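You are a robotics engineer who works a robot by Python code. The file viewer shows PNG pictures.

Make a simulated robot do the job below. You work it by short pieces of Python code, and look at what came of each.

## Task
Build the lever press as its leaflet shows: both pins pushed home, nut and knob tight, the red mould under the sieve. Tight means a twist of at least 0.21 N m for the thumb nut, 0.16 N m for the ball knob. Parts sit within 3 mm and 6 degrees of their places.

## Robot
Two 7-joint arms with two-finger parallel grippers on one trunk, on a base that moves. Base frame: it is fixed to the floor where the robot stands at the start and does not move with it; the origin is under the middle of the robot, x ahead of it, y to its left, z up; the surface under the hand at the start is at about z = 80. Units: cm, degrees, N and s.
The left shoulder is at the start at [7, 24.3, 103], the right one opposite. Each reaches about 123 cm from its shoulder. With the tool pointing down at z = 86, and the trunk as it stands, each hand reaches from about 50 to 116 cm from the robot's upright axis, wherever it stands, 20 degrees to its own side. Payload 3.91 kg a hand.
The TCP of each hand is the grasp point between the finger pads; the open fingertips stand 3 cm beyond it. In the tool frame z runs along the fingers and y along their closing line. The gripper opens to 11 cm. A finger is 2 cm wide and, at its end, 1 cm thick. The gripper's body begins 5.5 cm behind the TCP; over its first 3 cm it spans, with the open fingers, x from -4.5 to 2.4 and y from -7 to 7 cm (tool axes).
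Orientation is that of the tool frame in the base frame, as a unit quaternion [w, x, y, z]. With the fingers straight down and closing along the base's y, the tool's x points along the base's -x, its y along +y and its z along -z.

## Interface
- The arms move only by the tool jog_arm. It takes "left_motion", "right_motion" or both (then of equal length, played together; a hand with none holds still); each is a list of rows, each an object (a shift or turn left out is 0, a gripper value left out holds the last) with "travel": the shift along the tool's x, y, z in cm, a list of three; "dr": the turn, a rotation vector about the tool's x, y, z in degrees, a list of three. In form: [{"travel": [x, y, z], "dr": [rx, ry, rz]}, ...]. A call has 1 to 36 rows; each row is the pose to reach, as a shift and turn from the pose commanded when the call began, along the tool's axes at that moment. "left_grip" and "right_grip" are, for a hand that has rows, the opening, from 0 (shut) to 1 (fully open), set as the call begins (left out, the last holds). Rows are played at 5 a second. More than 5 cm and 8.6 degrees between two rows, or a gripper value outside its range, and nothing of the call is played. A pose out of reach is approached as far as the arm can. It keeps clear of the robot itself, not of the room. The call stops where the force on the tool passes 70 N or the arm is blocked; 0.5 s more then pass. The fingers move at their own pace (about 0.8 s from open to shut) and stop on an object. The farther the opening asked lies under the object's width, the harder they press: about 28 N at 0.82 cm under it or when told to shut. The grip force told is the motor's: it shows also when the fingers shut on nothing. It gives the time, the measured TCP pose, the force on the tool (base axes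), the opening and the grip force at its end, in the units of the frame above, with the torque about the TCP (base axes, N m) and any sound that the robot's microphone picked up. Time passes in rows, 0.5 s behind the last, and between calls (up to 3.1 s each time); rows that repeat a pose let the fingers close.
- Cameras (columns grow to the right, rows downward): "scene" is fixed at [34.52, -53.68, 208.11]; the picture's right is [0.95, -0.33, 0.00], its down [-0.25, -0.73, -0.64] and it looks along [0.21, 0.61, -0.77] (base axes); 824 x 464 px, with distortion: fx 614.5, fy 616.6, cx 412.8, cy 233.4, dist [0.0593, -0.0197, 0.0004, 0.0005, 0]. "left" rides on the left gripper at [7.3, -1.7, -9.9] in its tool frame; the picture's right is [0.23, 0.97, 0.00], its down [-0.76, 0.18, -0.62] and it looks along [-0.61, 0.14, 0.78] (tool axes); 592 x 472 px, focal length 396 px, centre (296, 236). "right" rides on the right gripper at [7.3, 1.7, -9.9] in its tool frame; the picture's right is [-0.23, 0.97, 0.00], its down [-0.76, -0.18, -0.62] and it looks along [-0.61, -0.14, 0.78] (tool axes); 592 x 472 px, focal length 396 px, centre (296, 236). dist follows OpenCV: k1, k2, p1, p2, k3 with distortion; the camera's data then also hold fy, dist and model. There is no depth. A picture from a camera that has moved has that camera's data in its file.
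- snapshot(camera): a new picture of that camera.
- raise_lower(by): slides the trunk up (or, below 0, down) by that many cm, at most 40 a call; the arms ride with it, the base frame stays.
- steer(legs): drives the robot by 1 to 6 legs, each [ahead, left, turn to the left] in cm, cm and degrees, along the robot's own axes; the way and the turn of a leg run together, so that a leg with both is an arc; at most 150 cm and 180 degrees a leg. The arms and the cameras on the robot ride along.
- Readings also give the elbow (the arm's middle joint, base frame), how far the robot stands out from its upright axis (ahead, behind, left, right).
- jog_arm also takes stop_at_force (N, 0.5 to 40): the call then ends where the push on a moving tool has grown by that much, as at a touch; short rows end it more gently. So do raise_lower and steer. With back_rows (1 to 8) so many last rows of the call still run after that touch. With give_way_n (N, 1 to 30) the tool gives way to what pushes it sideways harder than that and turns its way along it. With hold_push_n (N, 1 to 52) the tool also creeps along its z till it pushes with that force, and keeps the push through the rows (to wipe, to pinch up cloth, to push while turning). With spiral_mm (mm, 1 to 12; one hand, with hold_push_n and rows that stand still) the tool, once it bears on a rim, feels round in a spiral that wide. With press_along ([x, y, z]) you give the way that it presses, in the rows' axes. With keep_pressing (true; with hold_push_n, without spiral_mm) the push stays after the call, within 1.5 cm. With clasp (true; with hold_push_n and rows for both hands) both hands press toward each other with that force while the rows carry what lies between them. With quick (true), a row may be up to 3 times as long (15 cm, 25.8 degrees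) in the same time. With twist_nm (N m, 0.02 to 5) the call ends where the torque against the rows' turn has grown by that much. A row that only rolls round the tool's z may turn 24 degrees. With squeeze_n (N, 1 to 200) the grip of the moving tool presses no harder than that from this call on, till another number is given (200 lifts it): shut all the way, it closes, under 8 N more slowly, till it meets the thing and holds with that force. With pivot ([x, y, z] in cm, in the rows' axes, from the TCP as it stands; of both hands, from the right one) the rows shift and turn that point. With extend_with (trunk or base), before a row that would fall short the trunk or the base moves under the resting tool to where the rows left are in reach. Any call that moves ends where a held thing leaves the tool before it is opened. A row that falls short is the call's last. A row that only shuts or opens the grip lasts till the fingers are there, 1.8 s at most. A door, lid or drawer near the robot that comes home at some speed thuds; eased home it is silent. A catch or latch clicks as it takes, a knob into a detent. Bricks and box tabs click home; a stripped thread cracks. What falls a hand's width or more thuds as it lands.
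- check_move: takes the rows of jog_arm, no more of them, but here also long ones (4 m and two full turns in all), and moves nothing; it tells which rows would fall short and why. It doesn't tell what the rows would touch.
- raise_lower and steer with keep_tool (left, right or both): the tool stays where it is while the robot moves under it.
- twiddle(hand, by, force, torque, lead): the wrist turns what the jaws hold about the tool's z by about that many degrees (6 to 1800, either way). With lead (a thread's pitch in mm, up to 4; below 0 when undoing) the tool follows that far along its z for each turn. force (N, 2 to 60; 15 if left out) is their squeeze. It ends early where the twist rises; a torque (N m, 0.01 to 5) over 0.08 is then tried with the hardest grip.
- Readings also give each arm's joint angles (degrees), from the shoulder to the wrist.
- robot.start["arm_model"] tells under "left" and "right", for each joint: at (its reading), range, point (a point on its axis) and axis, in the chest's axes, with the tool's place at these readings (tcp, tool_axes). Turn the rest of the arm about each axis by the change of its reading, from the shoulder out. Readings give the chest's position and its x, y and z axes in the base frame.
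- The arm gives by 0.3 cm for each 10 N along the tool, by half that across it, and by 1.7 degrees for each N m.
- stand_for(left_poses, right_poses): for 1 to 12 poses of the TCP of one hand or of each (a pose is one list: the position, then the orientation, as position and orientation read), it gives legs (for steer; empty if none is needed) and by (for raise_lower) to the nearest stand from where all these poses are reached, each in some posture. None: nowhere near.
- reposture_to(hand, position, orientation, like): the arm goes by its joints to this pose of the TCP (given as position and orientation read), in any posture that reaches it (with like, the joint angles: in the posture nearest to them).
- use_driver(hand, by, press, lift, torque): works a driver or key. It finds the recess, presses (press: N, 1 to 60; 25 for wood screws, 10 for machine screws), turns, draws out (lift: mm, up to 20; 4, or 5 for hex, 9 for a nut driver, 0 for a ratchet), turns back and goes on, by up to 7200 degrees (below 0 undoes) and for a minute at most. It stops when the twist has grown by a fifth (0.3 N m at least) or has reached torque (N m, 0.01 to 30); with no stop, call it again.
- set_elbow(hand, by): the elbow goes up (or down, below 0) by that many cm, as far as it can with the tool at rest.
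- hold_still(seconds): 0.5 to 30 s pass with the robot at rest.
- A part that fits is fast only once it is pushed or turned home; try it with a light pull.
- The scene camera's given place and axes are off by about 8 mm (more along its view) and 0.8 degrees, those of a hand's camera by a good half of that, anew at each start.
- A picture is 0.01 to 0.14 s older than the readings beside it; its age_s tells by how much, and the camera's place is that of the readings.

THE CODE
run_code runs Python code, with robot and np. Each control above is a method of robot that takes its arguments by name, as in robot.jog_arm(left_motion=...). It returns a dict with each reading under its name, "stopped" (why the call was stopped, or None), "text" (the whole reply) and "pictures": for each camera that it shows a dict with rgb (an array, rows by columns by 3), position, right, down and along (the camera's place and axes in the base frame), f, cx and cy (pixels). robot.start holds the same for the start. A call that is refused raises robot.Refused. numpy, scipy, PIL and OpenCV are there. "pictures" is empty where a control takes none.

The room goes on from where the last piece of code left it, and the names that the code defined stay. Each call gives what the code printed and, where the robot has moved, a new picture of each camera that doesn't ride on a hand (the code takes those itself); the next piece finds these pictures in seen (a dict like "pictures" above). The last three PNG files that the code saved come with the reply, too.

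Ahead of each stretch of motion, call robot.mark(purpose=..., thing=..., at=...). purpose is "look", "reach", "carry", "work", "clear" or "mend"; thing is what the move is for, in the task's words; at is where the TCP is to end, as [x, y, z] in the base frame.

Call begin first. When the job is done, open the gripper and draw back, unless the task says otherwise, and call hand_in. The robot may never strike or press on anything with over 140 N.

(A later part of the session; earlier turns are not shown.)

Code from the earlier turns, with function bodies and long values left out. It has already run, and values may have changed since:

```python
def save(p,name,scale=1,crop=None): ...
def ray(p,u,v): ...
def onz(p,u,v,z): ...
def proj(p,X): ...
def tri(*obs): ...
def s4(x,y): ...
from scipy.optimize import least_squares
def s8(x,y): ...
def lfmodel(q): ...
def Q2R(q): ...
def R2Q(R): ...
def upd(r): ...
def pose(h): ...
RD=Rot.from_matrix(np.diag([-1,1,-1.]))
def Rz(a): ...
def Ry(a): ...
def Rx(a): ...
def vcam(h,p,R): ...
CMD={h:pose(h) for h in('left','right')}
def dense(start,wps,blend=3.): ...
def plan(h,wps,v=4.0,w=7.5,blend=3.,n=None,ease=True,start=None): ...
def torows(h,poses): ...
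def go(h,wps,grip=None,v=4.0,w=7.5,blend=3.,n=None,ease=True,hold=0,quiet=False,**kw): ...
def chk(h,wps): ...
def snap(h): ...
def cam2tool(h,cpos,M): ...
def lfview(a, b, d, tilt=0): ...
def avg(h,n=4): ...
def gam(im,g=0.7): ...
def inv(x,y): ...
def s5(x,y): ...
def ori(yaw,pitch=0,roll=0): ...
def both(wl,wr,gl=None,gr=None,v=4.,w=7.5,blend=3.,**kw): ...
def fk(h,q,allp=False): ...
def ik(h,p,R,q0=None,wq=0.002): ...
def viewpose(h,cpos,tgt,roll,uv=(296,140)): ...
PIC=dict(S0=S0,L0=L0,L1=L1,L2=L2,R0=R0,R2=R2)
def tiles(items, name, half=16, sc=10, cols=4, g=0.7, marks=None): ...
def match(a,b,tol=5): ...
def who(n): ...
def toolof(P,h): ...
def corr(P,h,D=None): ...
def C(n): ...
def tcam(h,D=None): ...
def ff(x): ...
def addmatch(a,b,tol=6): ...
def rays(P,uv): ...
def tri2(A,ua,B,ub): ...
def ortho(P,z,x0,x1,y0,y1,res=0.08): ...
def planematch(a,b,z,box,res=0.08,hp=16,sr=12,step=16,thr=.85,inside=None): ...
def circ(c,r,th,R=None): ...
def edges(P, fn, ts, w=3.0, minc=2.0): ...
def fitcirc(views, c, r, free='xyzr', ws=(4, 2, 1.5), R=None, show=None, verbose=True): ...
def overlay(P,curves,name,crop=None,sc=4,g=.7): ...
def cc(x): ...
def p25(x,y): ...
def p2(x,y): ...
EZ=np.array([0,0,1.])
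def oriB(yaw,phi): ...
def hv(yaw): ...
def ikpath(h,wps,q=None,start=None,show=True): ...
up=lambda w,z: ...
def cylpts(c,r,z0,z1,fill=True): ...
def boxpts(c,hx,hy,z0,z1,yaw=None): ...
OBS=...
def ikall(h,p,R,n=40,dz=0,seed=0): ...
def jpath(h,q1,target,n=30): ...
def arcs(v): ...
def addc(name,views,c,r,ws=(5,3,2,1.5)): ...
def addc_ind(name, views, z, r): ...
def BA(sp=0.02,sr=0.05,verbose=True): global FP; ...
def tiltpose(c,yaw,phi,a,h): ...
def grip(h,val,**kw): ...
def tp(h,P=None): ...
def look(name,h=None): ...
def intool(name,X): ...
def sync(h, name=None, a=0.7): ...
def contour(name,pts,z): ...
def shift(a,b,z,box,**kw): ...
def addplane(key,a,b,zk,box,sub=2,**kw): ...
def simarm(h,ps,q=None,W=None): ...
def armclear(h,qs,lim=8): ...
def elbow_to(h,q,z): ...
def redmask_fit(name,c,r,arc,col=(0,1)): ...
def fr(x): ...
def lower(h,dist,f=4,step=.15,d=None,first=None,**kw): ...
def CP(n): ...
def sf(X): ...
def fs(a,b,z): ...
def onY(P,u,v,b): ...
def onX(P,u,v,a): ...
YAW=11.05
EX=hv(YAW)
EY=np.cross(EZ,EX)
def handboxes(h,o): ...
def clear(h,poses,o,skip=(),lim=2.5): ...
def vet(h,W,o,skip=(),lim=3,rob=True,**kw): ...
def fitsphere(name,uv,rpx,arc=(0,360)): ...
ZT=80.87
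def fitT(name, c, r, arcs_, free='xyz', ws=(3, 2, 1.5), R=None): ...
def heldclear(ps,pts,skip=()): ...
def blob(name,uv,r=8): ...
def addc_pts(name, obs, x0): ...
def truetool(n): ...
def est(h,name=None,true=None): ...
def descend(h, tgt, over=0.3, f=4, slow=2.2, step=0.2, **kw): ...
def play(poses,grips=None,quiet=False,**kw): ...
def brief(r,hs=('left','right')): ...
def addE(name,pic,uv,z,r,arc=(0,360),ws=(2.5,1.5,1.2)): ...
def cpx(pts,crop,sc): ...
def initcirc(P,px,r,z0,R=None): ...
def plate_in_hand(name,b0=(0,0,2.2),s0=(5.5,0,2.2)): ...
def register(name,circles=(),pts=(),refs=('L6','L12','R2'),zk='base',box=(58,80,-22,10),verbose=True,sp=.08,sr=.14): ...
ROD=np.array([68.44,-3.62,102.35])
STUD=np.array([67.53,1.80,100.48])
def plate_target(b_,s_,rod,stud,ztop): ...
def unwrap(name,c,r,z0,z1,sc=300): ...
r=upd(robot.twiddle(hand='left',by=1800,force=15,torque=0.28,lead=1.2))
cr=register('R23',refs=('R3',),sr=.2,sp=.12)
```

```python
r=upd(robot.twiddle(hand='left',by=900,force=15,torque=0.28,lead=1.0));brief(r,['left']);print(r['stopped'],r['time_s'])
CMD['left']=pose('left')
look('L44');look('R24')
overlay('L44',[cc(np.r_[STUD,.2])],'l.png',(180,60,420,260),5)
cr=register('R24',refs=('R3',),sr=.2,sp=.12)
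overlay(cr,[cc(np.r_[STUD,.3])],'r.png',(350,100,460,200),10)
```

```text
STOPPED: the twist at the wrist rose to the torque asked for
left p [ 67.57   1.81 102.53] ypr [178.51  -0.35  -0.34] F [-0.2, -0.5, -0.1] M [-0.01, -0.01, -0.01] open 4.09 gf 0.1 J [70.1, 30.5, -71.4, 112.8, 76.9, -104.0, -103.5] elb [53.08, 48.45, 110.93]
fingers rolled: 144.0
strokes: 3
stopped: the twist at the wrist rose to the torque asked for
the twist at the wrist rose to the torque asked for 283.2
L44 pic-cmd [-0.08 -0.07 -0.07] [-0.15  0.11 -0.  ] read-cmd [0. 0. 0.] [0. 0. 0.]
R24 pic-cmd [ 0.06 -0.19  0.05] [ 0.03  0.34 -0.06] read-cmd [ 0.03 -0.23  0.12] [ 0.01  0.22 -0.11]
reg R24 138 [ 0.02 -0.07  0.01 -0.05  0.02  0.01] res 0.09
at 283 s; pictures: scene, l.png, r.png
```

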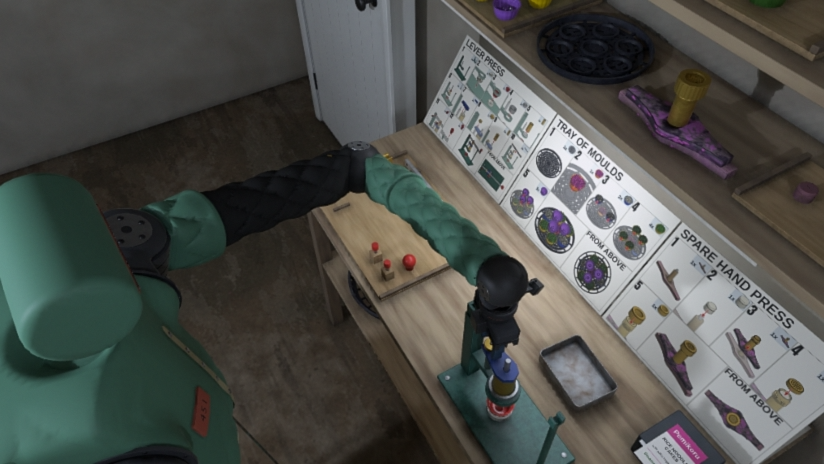

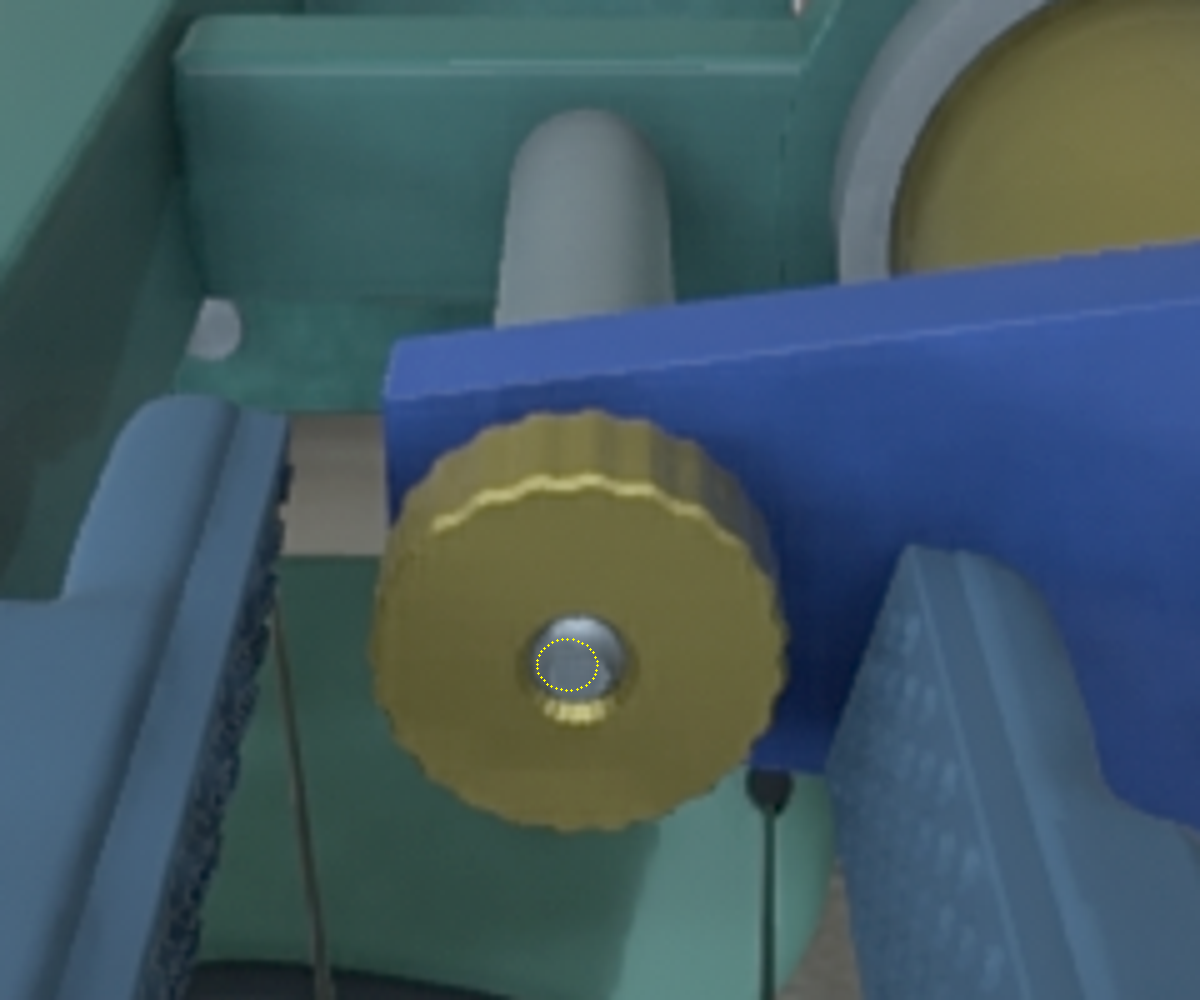

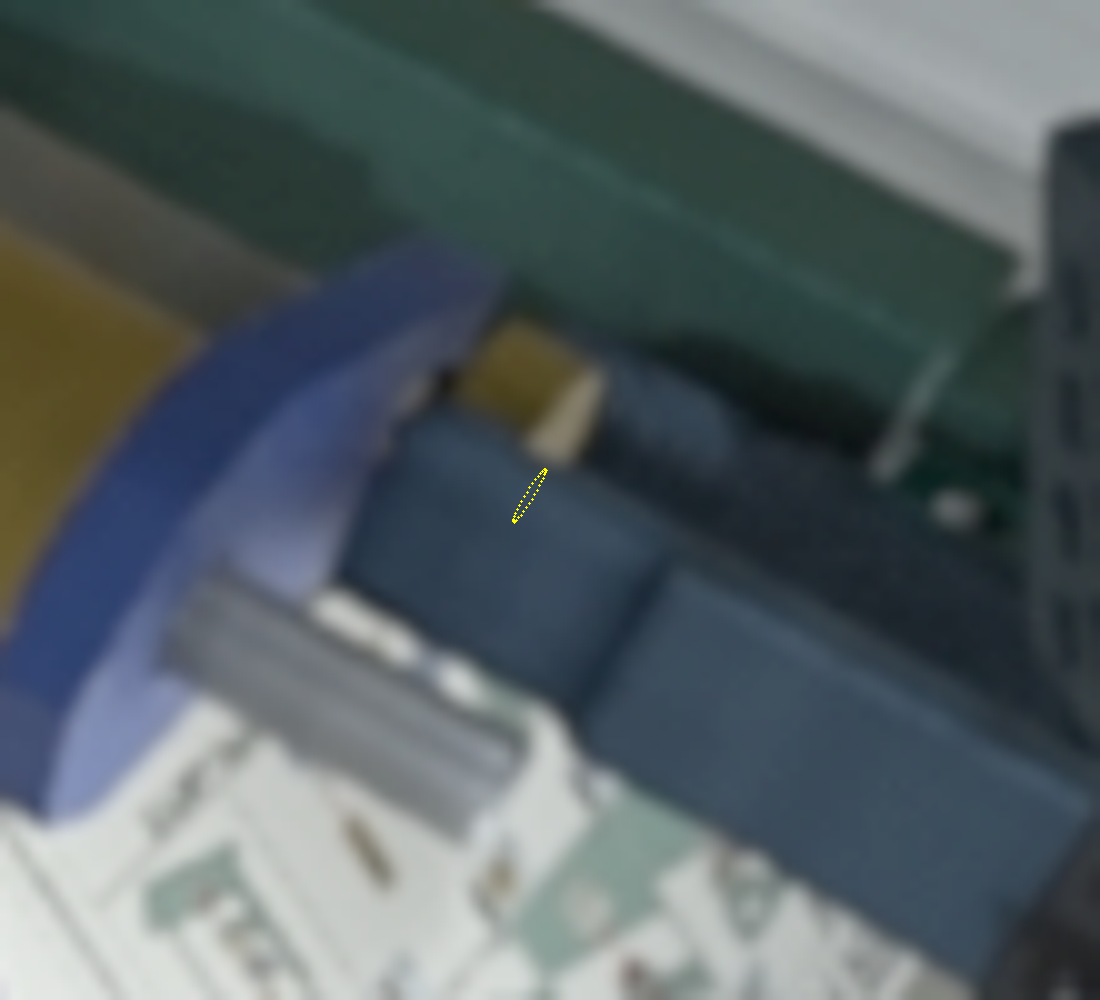

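```python
overlay('L2',[np.zeros((1,3))],'a.png',(385,160,445,230),14)
overlay(CP('R3'),[np.zeros((1,3))],'b.png',(400,40,450,85),16)
for q in((995,422),(1053,419)): print(onz(CP('L2'),*p25(*q),ZT))
for q in((137,85),(204,28),(72,38)): print(onz(CP('L10'),*p25(*q),ZT))
print(onz(CP('L20'),*p25(955,486),ZT),onz(CP('L20'),*p25(1018,432),ZT),onz(CP('L30'),*p25(166,553),ZT))
```

```text
[66.71 74.04 80.87]
[66.06 76.29 80.87]
[66.74 74.04 80.87]
[68.92 74.66 80.87]
[66.26 75.91 80.87]
[66.76 73.93 80.87] [66.11 76.15 80.87] [68.86 74.57 80.87]
at 283 s; pictures: a.png, b.png
```

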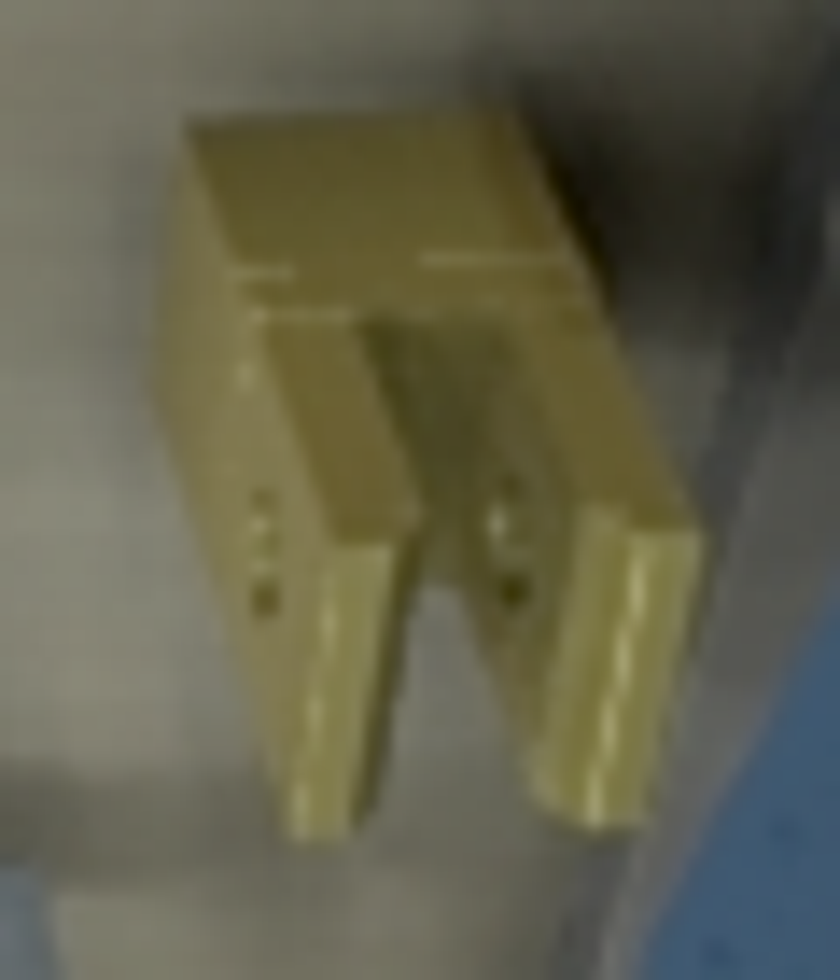

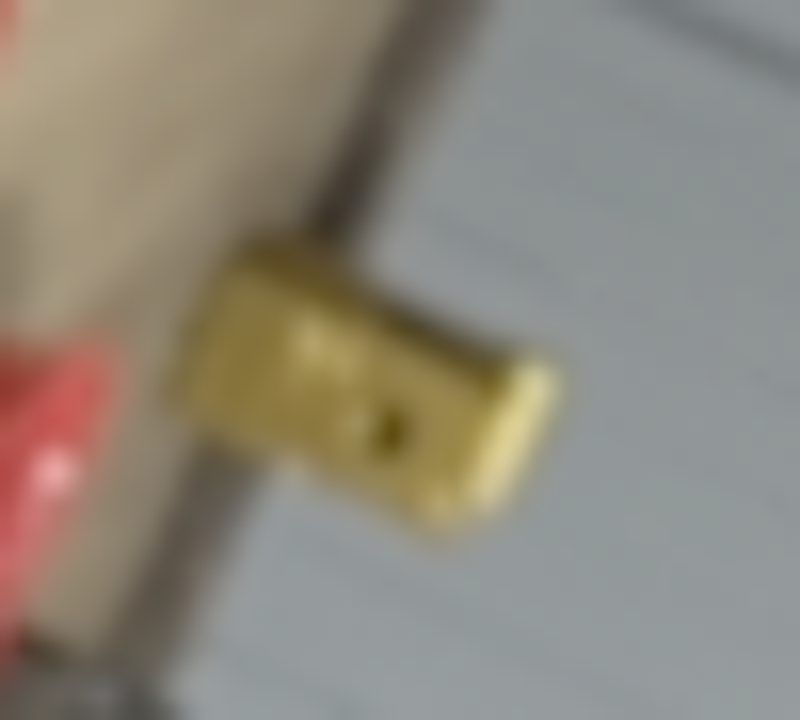

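```python
def zline(P,u,v,xy):
    o,d=ray(P,u,v);t=((np.array(xy)-o[:2])@d[:2])/(d[:2]@d[:2]);return o+d*t
print(zline(CP('L2'),*cpx([(335,545)],(385,160),14)[0],(66.73,74.02)),zline(CP('L2'),*cpx([(700,535)],(385,160),14)[0],(66.08,76.25)),zline(CP('L2'),*cpx([(370,320)],(385,160),14)[0],(66.56,74.6)))
FK=np.array([67.49,75.44,86.3]);OBS['nut']=cylpts(STUD,1.4,99,100.45);OBS['fork']=boxpts(FK,1.15,1.15,ZT,FK[2],16)
Rf=ori(16-180);fg=(FK+EZ*.2,Rf);fpre=up(fg,5)
CMD['left']=est('left','L44');p0,R0_=CMD['left']
W=[(p0+EZ*9.5,ori(180)),(np.array([67.5,12,112.]),ori(183)),(np.array([67.5,45,104.]),ori(190)),(fpre[0]+EZ*3+[0,-2,0],Rf),fpre]
ps=vet('left',W,4.1,lim=3,v=4.5,blend=2)
print(proj(corr(vcam('left',*fpre),'left'),[FK,FK-EZ*5.4,[73.5,75.2,84.5]]))
```

```text
[66.73 74.03 86.14] [66.06 76.27 86.25] [66.44 74.74 83.62]
clear 22 {'post': (-0.19, 'f-b', 0), 'stud': (2.05, 'f-t', 0), 'rod': (1.27, 'f+m', 0), 'plate': (2.48, 'f+t', 0), 'nut': (1.25, 'f-t', 0), 'fork': (2.47, 'f+t', 21)}
arm {} end q [  53.   81.  -64.   88.   85.  -79. -158.] elbow [ 18.  77. 121.]
every row is in reach
[[294.84 150.44]
 [295.38 101.87]
 [383.19  -7.55]]
at 283 s; pictures: scene
```

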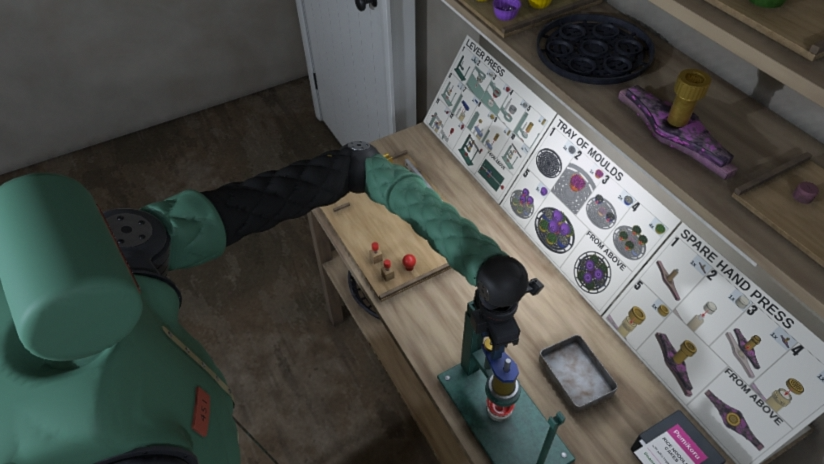

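```python
def handboxes(h,o):
    s=-1 if h=='left' else 1
    B=dict(body=((-4.5,-7,-8.5),(2.4,7,-5.5)),rear=((-4.8,-5,-15),(4,5,-8.5)),cam=((5.8,s*1.9-2.2,-14),(10.2,s*1.9+2.2,-8.8)))
    for k,sg in(('f+',1),('f-',-1)):
        for nm,t,z0,z1,w in(('t',1.1,.3,2.95,1.),('m',1.7,-4,.3,1.1),('b',2.2,-5.5,-4,1.5)):
            ys=sorted([sg*o/2,sg*(o/2+t)]);B[k+nm]=((-w,ys[0],z0),(w,ys[1],z1))
    return B
FK[2]=86.22;fg=(FK+EZ*.25,Rf);fpre=up(fg,4.5)
W=[(p0+EZ*2.5-EY*.3,R0_),(p0+EZ*9.8-EY*.7,ori(180)),(np.array([67.5,12,112.5]),ori(183)),(np.array([67.5,45,104.]),ori(190)),(fpre[0]+EZ*3+[0,-2,0],Rf),fpre]
ps=vet('left',W,4.1,lim=3,v=4.5,blend=1.5,rob=False)
robot.mark(purpose='clear',thing='thumb nut',at=[float(a) for a in W[1][0]])
ps=plan('left',W,v=4.5,blend=1.5)
robot.mark(purpose='reach',thing='brass fork',at=[float(a) for a in fg[0]])
r=play({'left':ps})
look('L45');look('R25')
def boxedges(c,hx,hy,z,yaw,n=10):
    ex=hv(yaw);ey=np.cross(EZ,ex);t=np.linspace(-1,1,n)[:,None];c=np.r_[c[:2],z]
    return np.concatenate([c+ex*hx*t+ey*hy*s for s in(-1,1)]+[c+ey*hy*t+ex*hx*s for s in(-1,1)])
overlay('L45',[boxedges(FK,1.14,1.16,FK[2],16),boxedges(FK,1.14,1.16,ZT,16)],'l.png',(180,30,420,230),5)
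cr=register('R25',refs=('R3',),sr=.2,sp=.12)
overlay(cr,[cc(np.r_[STUD,.3])],'r.png',(350,100,460,200),10)
```

```text
clear 22 {'post': (0.61, 'f-m', 0), 'stud': (1.86, 'f-t', 0), 'rod': (1.43, 'f+t', 0), 'plate': (2.45, 'f+t', 0), 'nut': (1.13, 'f-t', 0), 'fork': (1.94, 'f+t', 21)}
arm {} end q [  53.   81.  -64.   88.   85.  -79. -158.] elbow [ 18.  77. 121.]
left p [67.71 75.42 91.11] ypr [-164.02    0.11    0.02] F [-0.2, 0.2, -0.5] M [-0.04, -0.01, 0.01] open 4.09 gf 0.1 J [65.4, 81.2, -78.4, 87.8, 86.5, -76.7, -157.4] elb [18.14, 77.22, 121.8]
L45 pic-cmd [0.13 0.2  0.1 ] [-0.05 -0.14 -0.24] read-cmd [ 0.22 -0.02  0.14] [ 0.02 -0.11 -0.02]
R25 pic-cmd [0.06 0.01 0.02] [-0.09  0.29 -0.18] read-cmd [0.09 0.12 0.09] [-0.    0.17 -0.02]
reg R25 140 [ 0.06 -0.03 -0.02  0.04  0.13  0.02] res 0.08
at 289 s; pictures: scene, l.png, r.png
```

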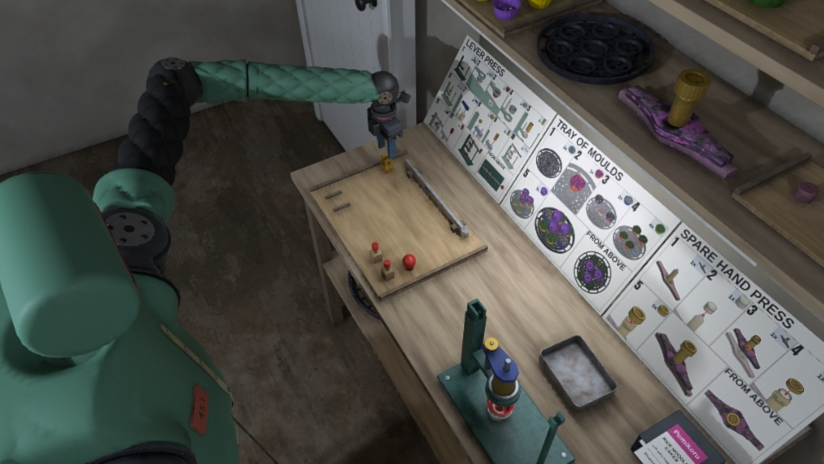

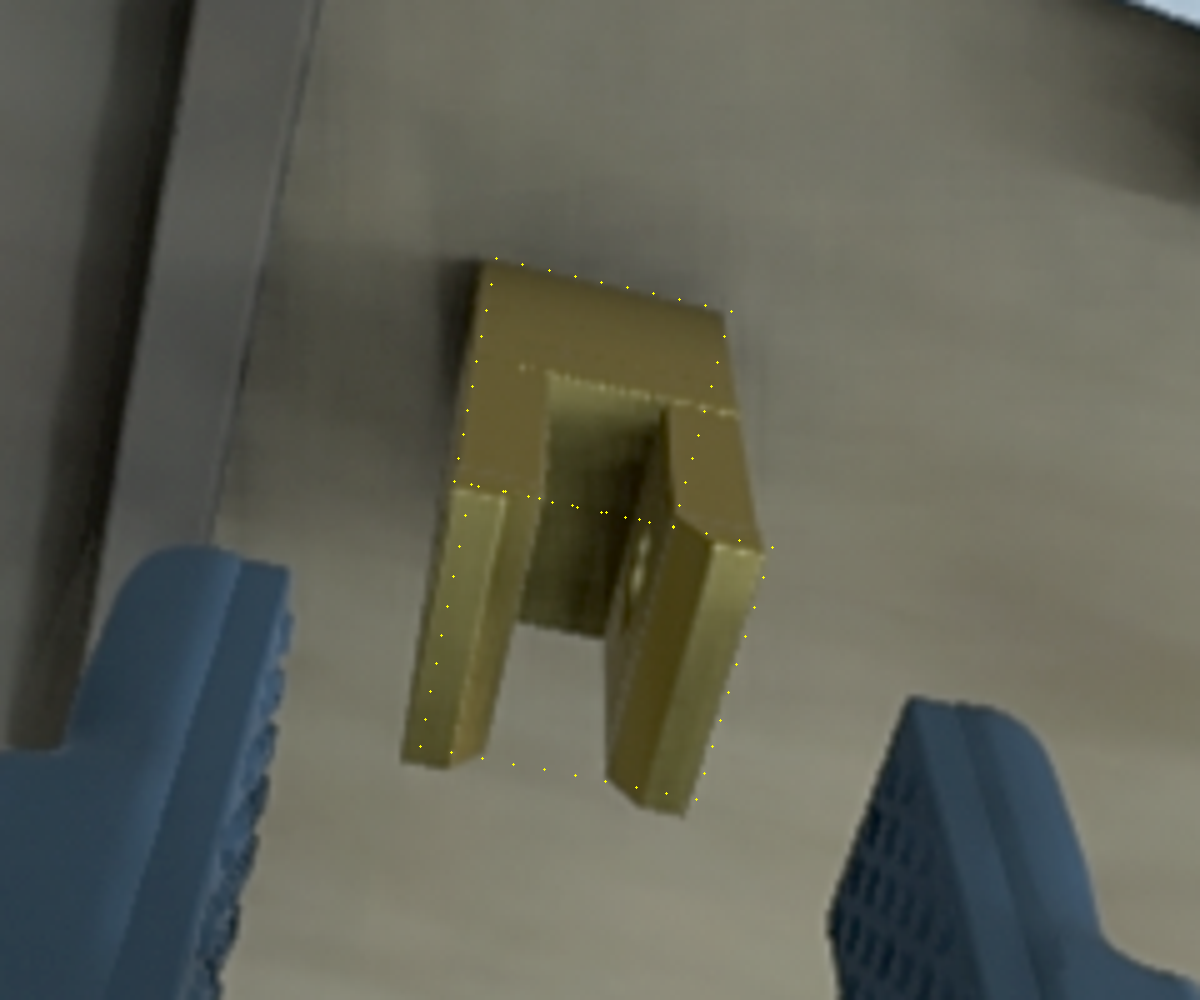

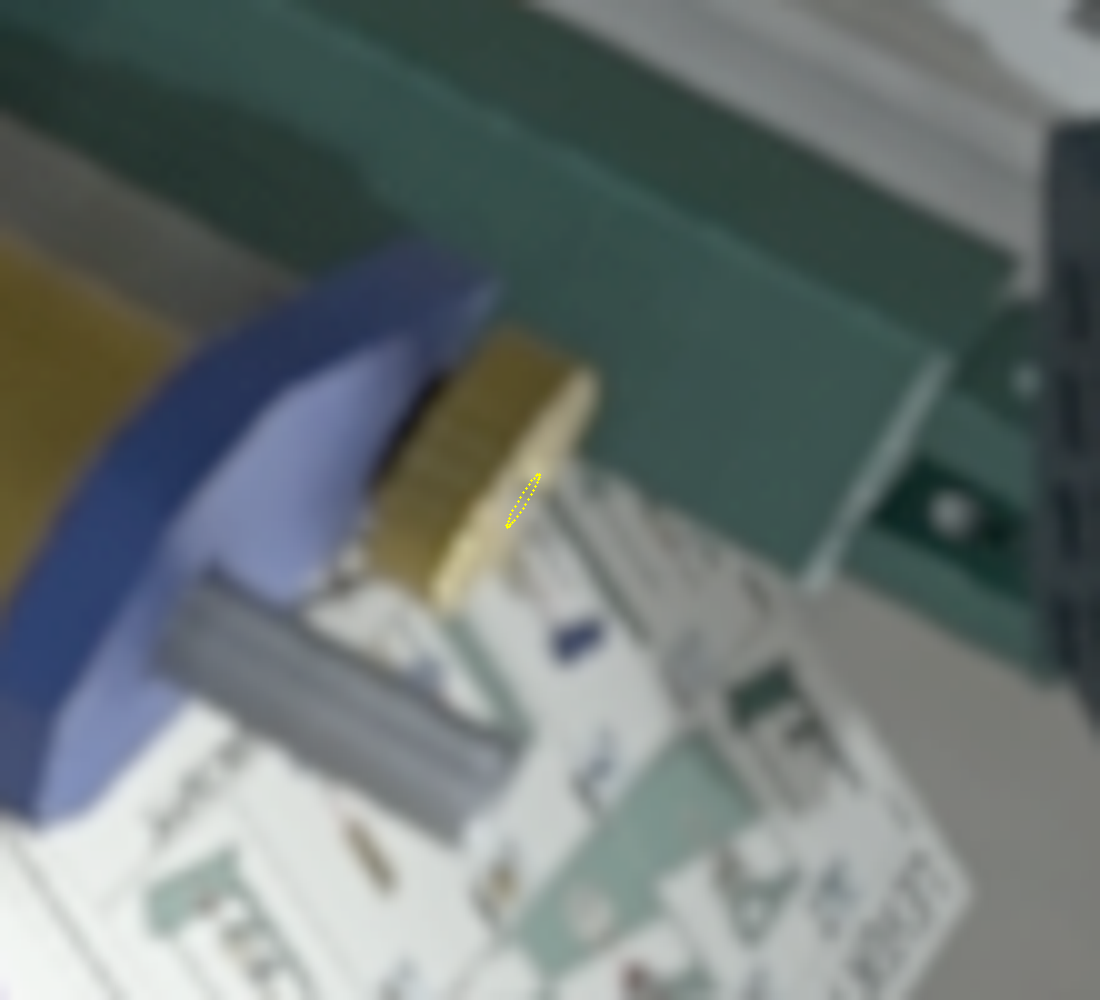

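```python
CMD['left']=est('left','L45')
r=go('left',[fg],v=2.2,stop_at_force=5)
if not r['stopped']: r=grip('left',0,squeeze_n=200)
look('L46')
Pt=dict(tcam('left'));Pt['rgb']=PIC['L46']['rgb']
overlay(Pt,[boxedges(np.zeros(3),1.14,1.16,.25,0),boxedges(np.zeros(3),1.14,1.16,5.6,0)],'l.png',(190,80,410,300),5)
```

```text
left p [67.46 75.3  86.34] ypr [-164.02    0.11    0.02] F [-0.1, -0.3, 0.0] M [0.04, -0.01, -0.02] open 4.09 gf 0.1 J [62.2, 79.8, -79.2, 86.3, 86.0, -72.6, -157.4] elb [18.8, 76.66, 120.89]
left p [67.42 75.35 86.33] ypr [-164.02    0.1     0.13] F [-0.3, 0.2, 0.6] M [0.05, -0.04, 0.02] open 2.37 gf 28.2 J [62.2, 79.9, -79.2, 86.3, 86.1, -72.7, -157.5] elb [18.8, 76.66, 120.89]
L46 pic-cmd [-0.01 -0.05 -0.  ] [-0.19 -0.14 -0.24] read-cmd [-0.07 -0.09 -0.14] [-0.1  -0.13 -0.02]
at 292 s; pictures: scene, l.png
```

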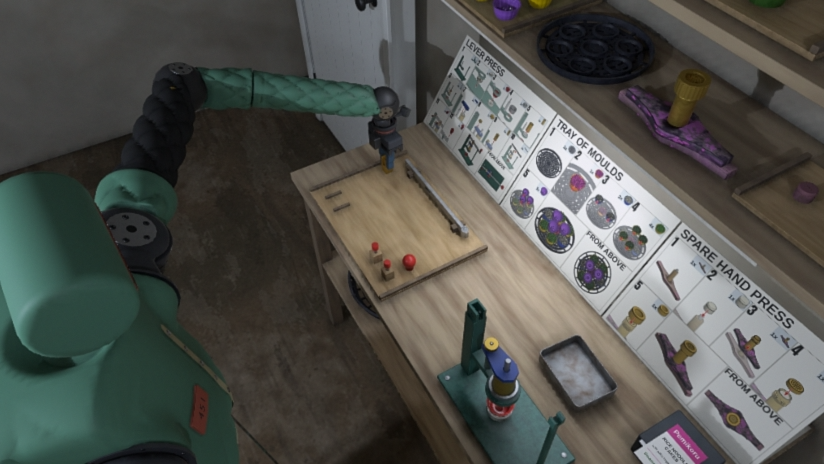

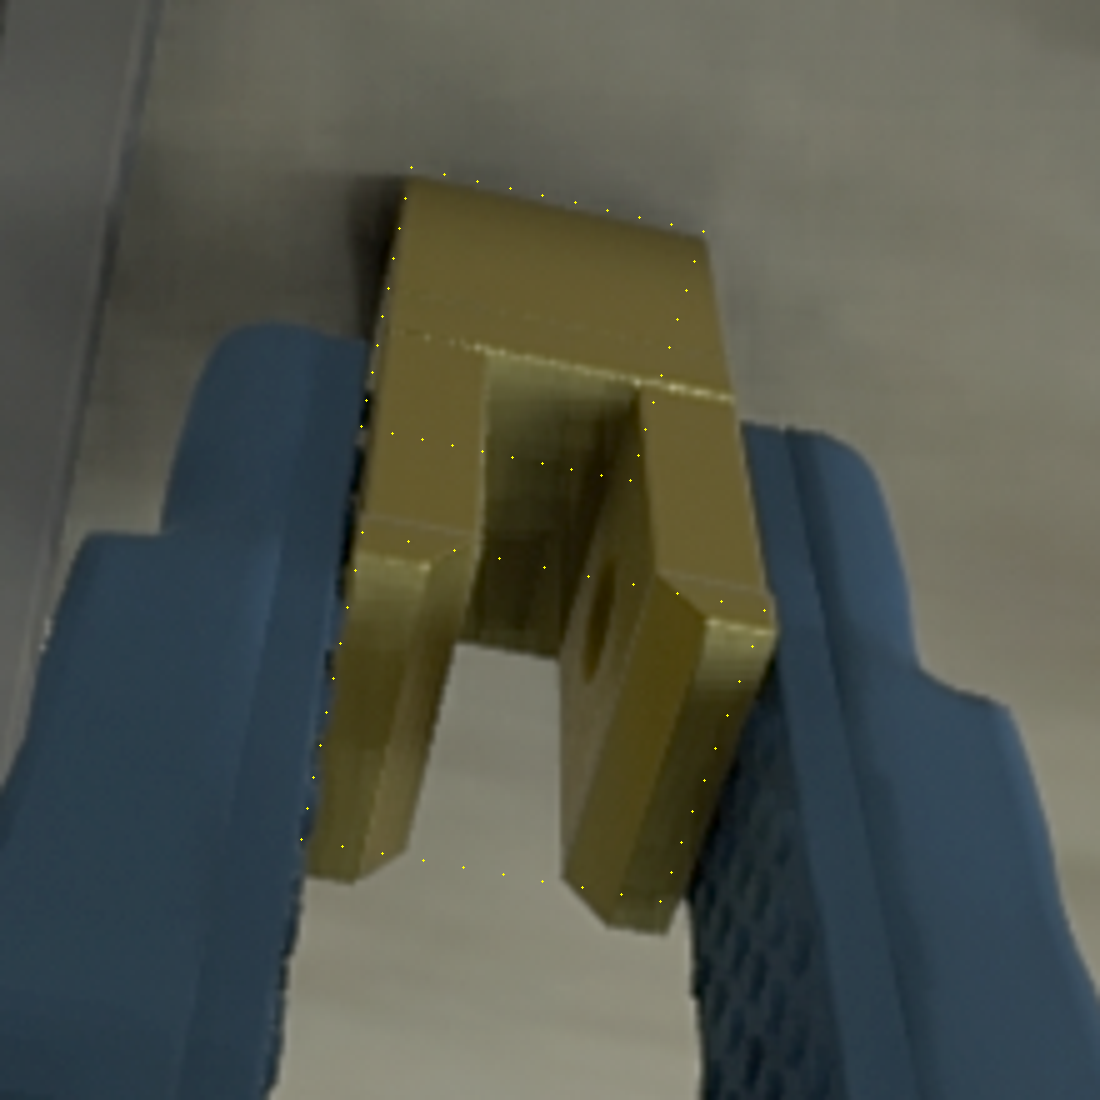

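```python
px=np.array(cpx([(357,559),(777,629),(306,877),(667,936),(408,177),(706,238)],(190,80),5));sg=np.array([[1,-1,0],[1,1,0],[-1,-1,0],[-1,1,0],[1,-1,1],[1,1,1]])
def ff(x): return np.r_[(proj(Pt,x[:3]+sg*x[3:6])-px).ravel(),(x[1]-.02)/.02,(x[4]-1.19)/.03]
s=least_squares(ff,[0,0,.2,1.15,1.2,5.4]);print(s.x,s.fun)
HF=s.x[:3].copy();FH=s.x[5];FHX=s.x[3]
print('slot floor',[ (lambda o,d:o+d*(HF[0]+FHX-o[0])/d[0])(*ray(Pt,*q)) for q in cpx([(488,352),(638,380)],(190,80),5)])
print('hole',[ (lambda o,d:o+d*(HF[1]+.57-o[1])/d[1])(*ray(Pt,*q)) for q in cpx([(599,617)],(190,80),5)])
del OBS['fork']
Rk=ori(YAW-90);tf=np.r_[ROD[:2],0]-Rk.apply([HF[0],HF[1],0]);hov=(np.r_[tf[:2],ROD[2]+HF[2]+FH+2.3],Rk);print(hov[0])
W=[up(fg,8),(np.array([70,52,105.]),ori(-135)),(np.array([75,20,112.5]),ori(-95)),(np.array([74.5,3,113.]),Rk),(hov[0]+EZ*2.8+EX*.8,Rk),hov]
ps=vet('left',W,2.4,lim=4,blend=2.,v=4.3);heldclear(ps,boxpts((0,0),1.2,1.2,.2,5.6,0),('table',))
```

```text
[-0.04  0.03  0.01  1.18  1.17  5.43] [ 0.88 -0.73 -0.4   1.16 -1.76 -0.57 -0.4   0.08  0.73 -0.45  0.71  0.4
  0.29 -0.55]
slot floor [array([ 1.14, -0.5 ,  2.75]), array([1.14, 0.52, 2.8 ])]
hole [array([-0.31,  0.6 ,  2.11])]
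[ 68.41  -3.59 110.09]
clear 24 {'lever': (3.83, 'f+t', 0)}
arm {} end q [  81.   25.  -75.  108.   86. -103.    3.] elbow [ 57.  44. 119.]
every row is in reach
held {'lever': (np.float64(3.7), 0), 'rod': (np.float64(2.04), 23)}
at 292 s; pictures: scene
```

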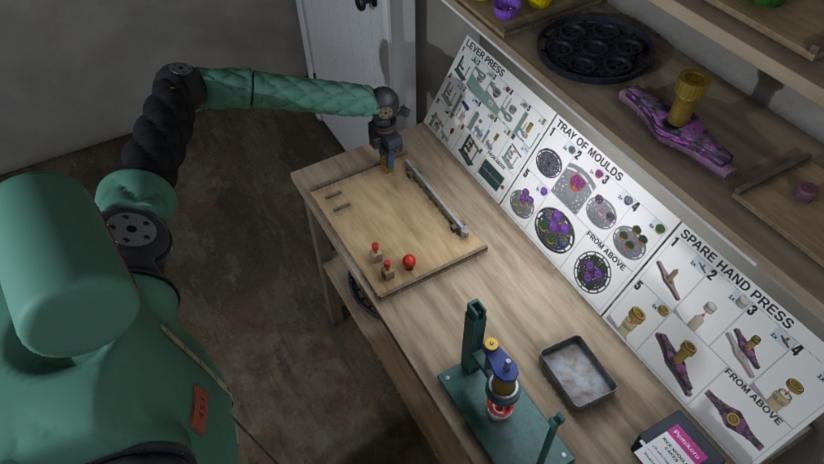

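```python
robot.mark(purpose='carry',thing='brass fork onto the plunger rod',at=[float(tf[0]),float(tf[1]),105.6])
r=go('left',W,v=4.3,blend=2.)
look('L47');look('R26')
c=register('L47',[(np.r_[STUD[:2],100.38,1.38],(180,360))])
p,R=truetool('L47');xb=p+R.apply(HF+[0,0,FH]);print(p,(R*RD.inv()).as_euler('ZYX',degrees=True),xb-ROD)
overlay(c,[cc(np.r_[ROD,.46]),cc(np.r_[ROD,.55]),p+R.apply(boxedges(HF,1.18,1.17,HF[2]+FH,0))],'l.png',(190,0,410,220),5)
cr=register('R26',refs=('R3',),sr=.2,sp=.12)
overlay(cr,[cc(np.r_[ROD,.55]),p+R.apply(boxedges(HF,1.18,1.17,HF[2]+FH,0))],'r.png',(360,130,470,230),10)
```

```text
left p [ 68.51  -3.64 109.85] ypr [-78.8   -0.16  -0.02] F [0.2, 0.0, -0.9] M [-0.01, -0.02, 0.0] open 2.37 gf 28.1 J [84.4, 26.4, -79.9, 109.0, 87.2, -98.5, 3.1] elb [56.84, 44.94, 122.11]
L47 pic-cmd [ 0.01  0.01 -0.22] [-0.06 -0.14 -0.1 ] read-cmd [ 0.1  -0.05 -0.24] [-0.16 -0.02  0.15]
R26 pic-cmd [ 0.07 -0.02  0.05] [ 0.04  0.26 -0.12] read-cmd [ 0.14 -0.25  0.12] [-0.02  0.32 -0.06]
reg L47 55 [ 0.09  0.04 -0.01 -0.04 -0.09 -0.04] res 0.08
[ 68.5   -3.58 109.9 ] [-79.07  -0.15   0.04] [ 0.1  -0.    2.11]
reg R26 137 [-0.03 -0.04 -0.1   0.01 -0.    0.03] res 0.09
at 298 s; pictures: scene, l.png, r.png
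```

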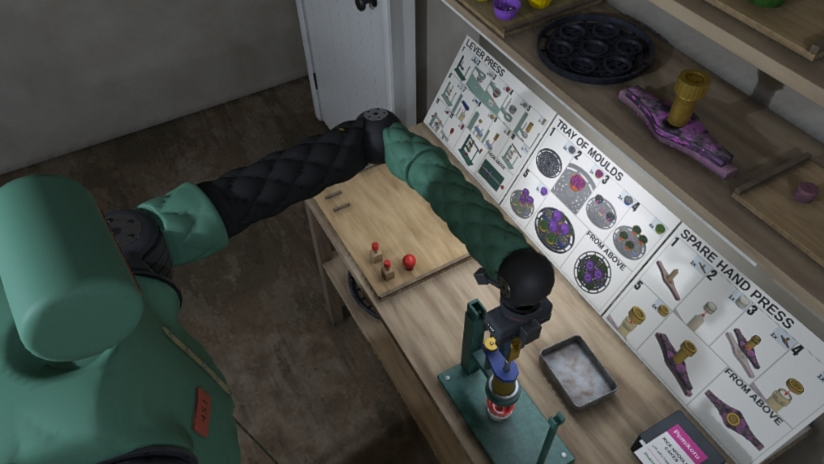

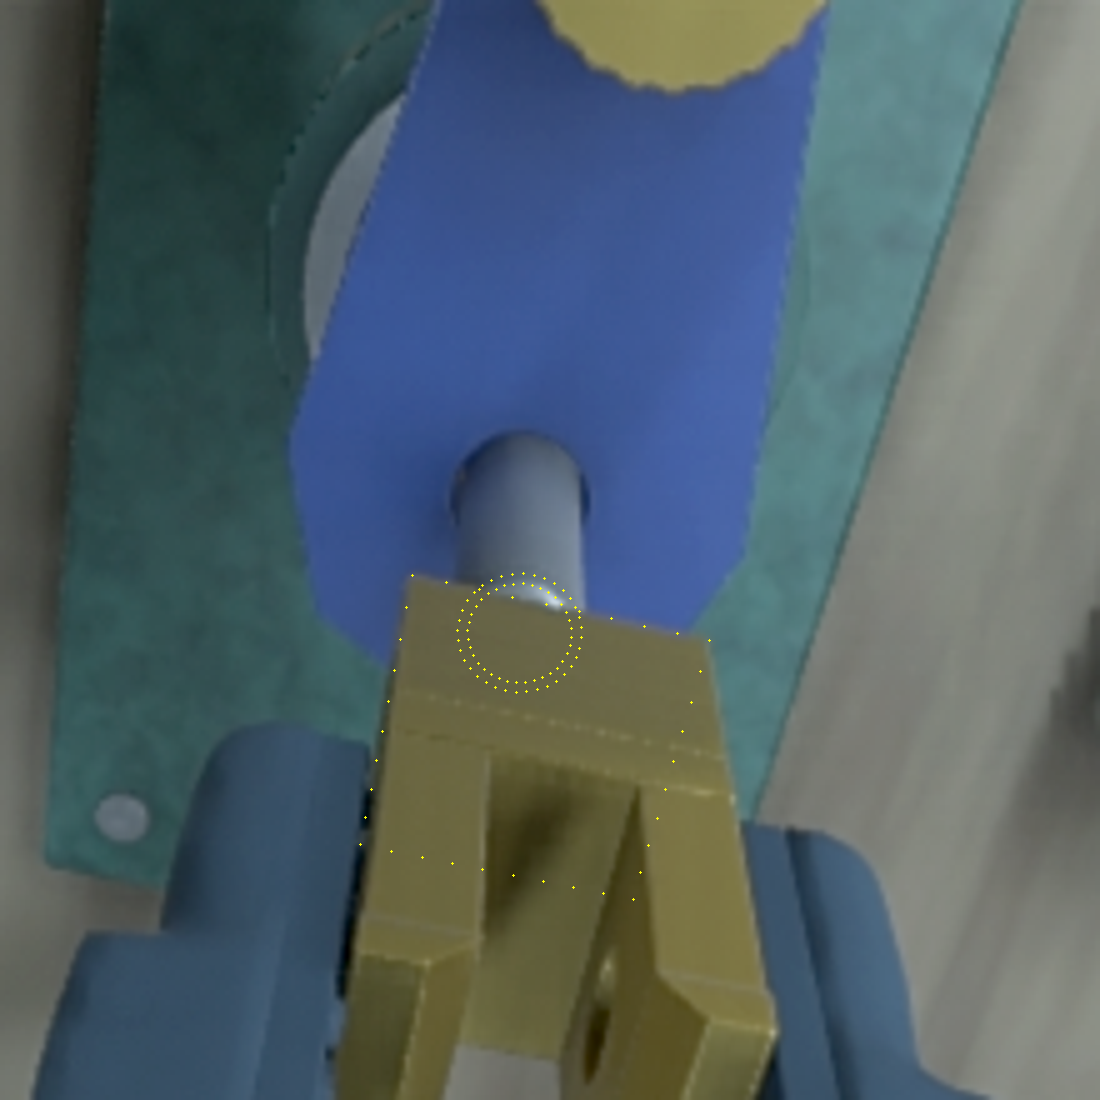

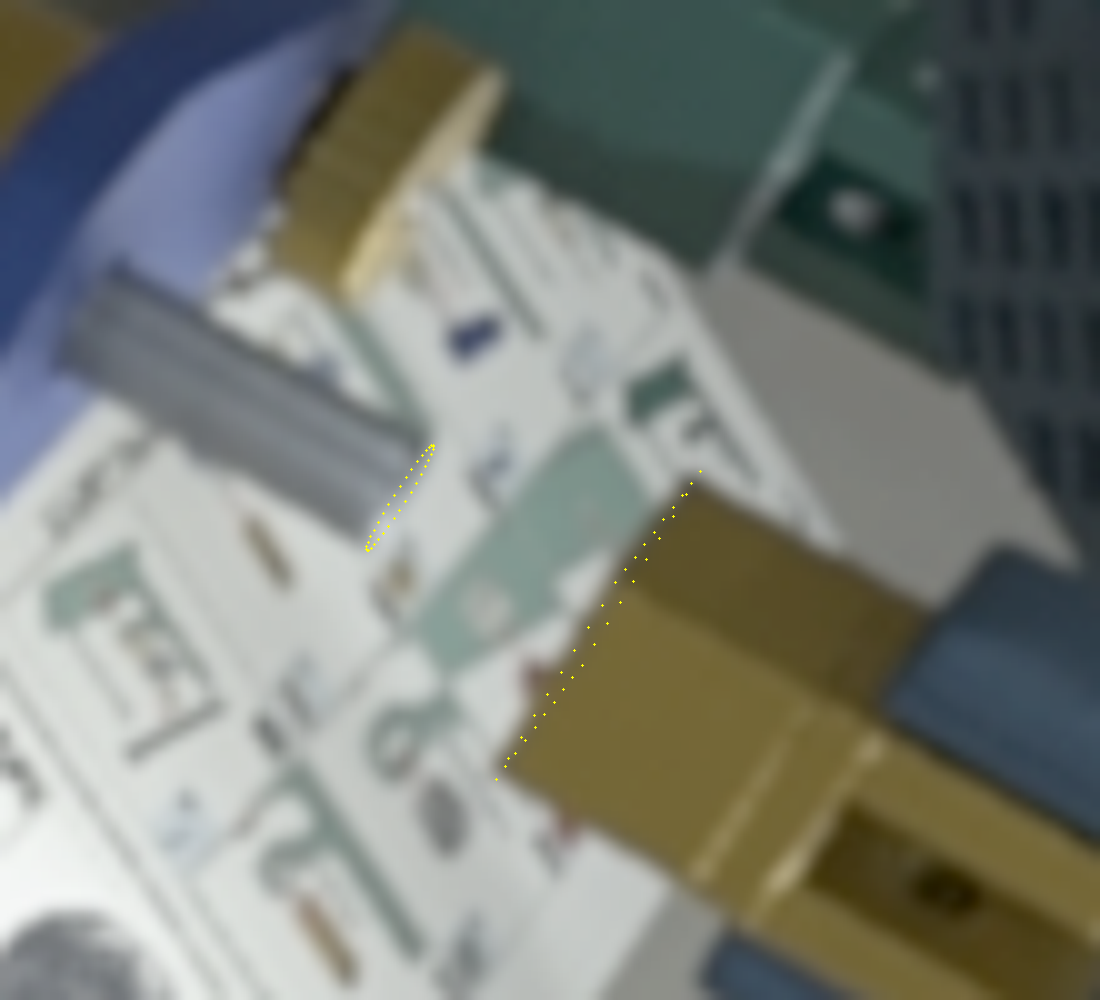

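```python
p0,R0_=CMD['left'];d=np.array([-.08,0,0])
zs=[.4,.85,1.3,1.65,1.9,2.1,2.3,2.5,2.75,3.0,3.25,3.5,3.7,3.9,4.1,4.3,4.5,4.7,4.9]
r=play({'left':[(p0+d*min(1,(i+1)/2)-EZ*z,R0_) for i,z in enumerate(zs)]},stop_at_force=5)
look('L48');look('R27')
overlay('L48',[cc(np.r_[ROD,.46])],'l.png',(190,40,410,280),4)
cr=register('R27',refs=('R3',),sr=.2,sp=.12)
overlay(cr,[cc(np.r_[ROD,.55])],'r.png',(350,120,470,220),9)
```

```text
STOPPED: stopped in row 12 (left hand): the force on the tool changed by as much as was asked; the commanded pose now lies on the row's line, as far along as the tool got
left p [ 68.58  -3.61 107.2 ] ypr [-78.8   -0.16  -0.02] F [0.1, -0.3, -2.6] M [-0.02, -0.05, 0.0] open 2.37 gf 28.1 J [82.6, 26.6, -80.9, 109.2, 85.1, -97.3, 2.9] elb [56.8, 45.18, 120.43]
L48 pic-cmd [ 0.17 -0.03 -0.16] [-0.15 -0.03 -0.14] read-cmd [ 0.25 -0.02 -0.01] [-0.16 -0.02  0.15]
R27 pic-cmd [ 0.07 -0.03  0.05] [ 0.04  0.26 -0.12] read-cmd [ 0.15 -0.26  0.12] [-0.02  0.32 -0.06]
reg R27 137 [-0.03 -0.03 -0.1   0.02  0.01  0.02] res 0.09
at 300 s; pictures: scene, l.png, r.png
```

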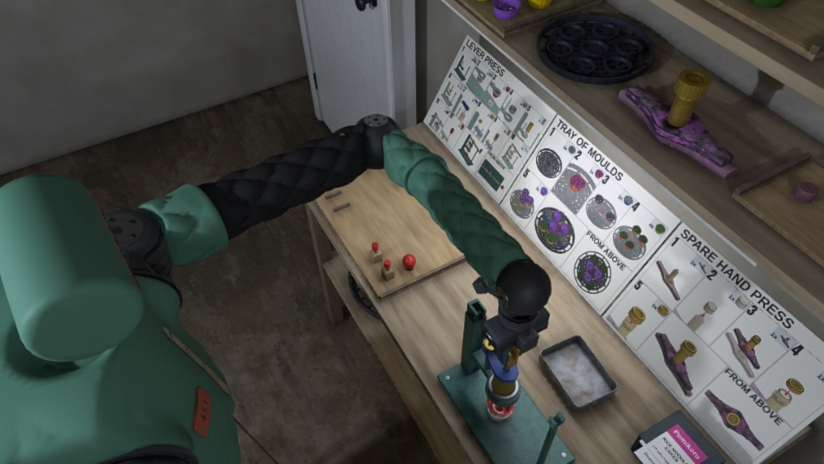

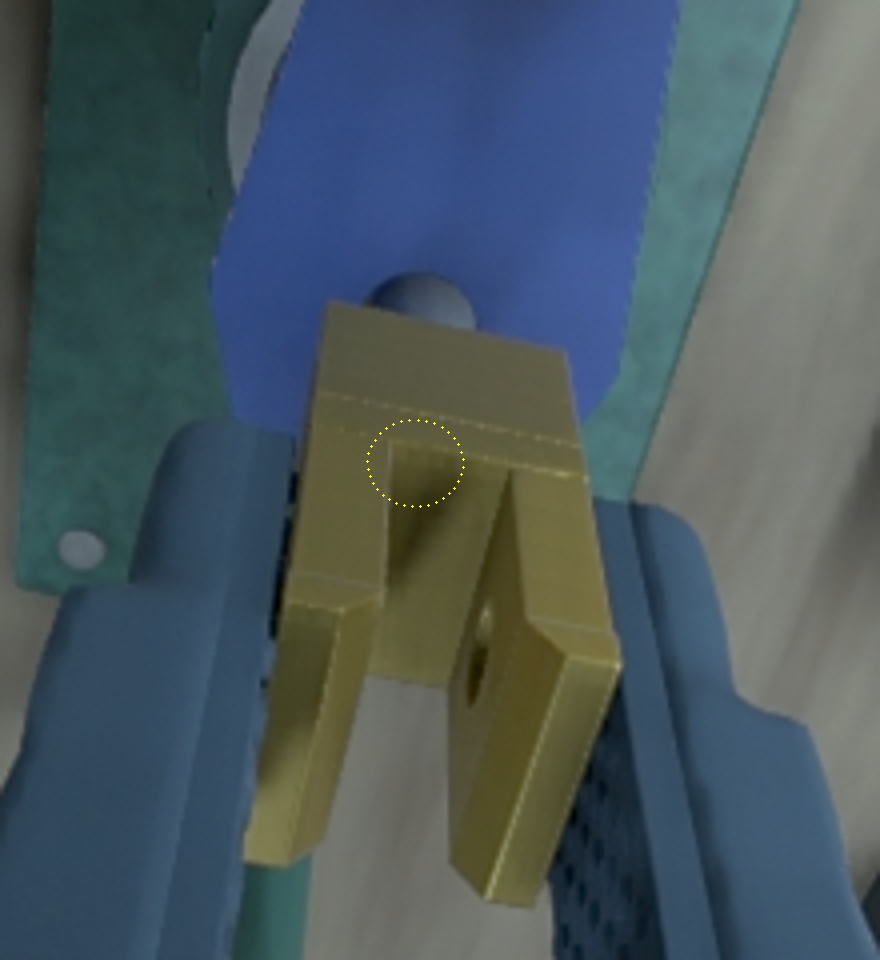

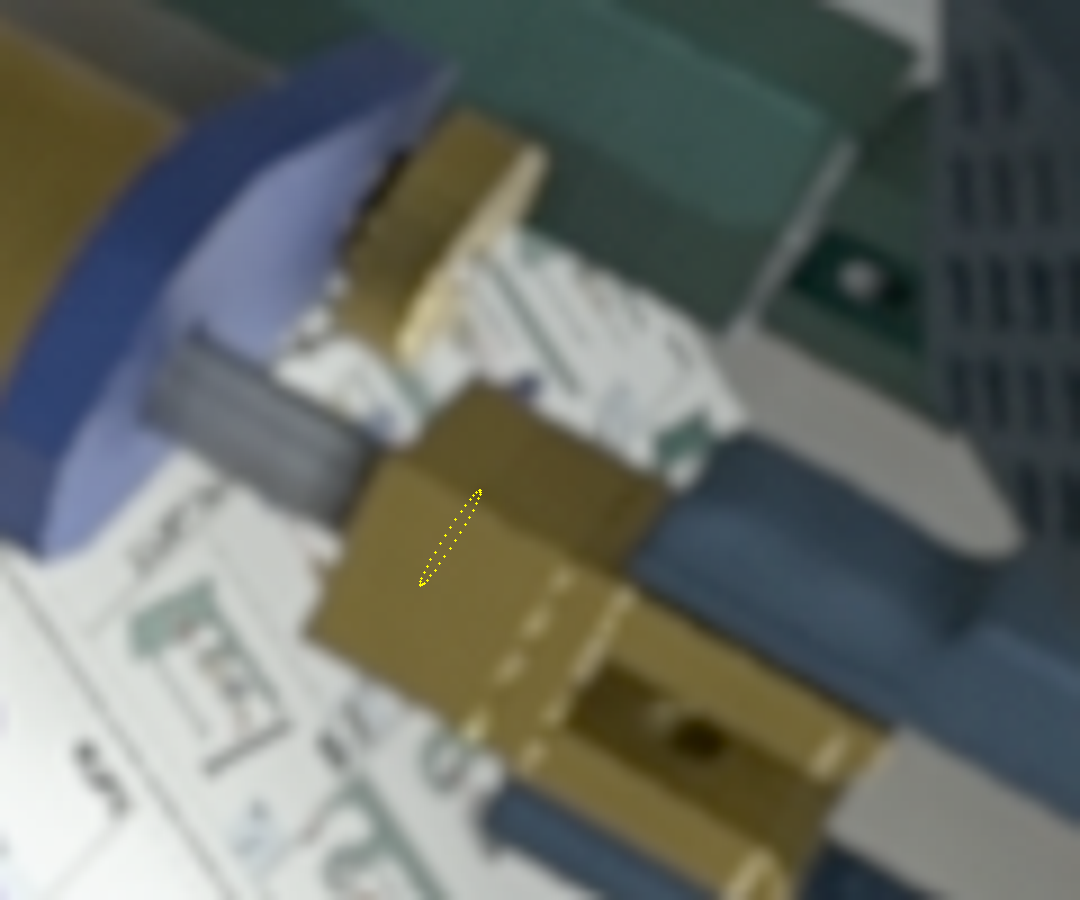

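```python
robot.mark(purpose='work',thing='press the brass fork home on the rod',at=[68.5,-3.6,105.7])
r=lower('left',2.8,28,.16,first=[-.05,0,0])
look('L49');look('R28')
overlay('L49',[cc(np.r_[ROD,.46])],'l.png',(190,40,410,280),4)
cr=register('R28',refs=('R3',),sr=.2,sp=.12)
overlay(cr,[cc(np.r_[ROD,.55])],'r.png',(350,120,470,220),9)
```

```text
left p [ 68.39  -3.76 105.57] ypr [-78.81  -0.43   0.2 ] F [-0.1, 0.1, 22.8] M [0.03, 0.02, 0.03] open 2.36 gf 28.1 J [81.5, 26.6, -81.5, 109.0, 83.7, -96.4, 2.6] elb [56.37, 45.06, 119.29]
heard: snap
L49 pic-cmd [-0.08  0.14 -0.1 ] [ 0.18 -0.09 -0.14] read-cmd [0. 0. 0.] [0. 0. 0.]
R28 pic-cmd [ 0.03 -0.04  0.06] [ 0.05  0.25 -0.13] read-cmd [ 0.11 -0.27  0.11] [-0.02  0.32 -0.06]
reg R28 136 [-0.03 -0.04 -0.1   0.02  0.    0.02] res 0.09
at 304 s; pictures: scene, l.png, r.png
```

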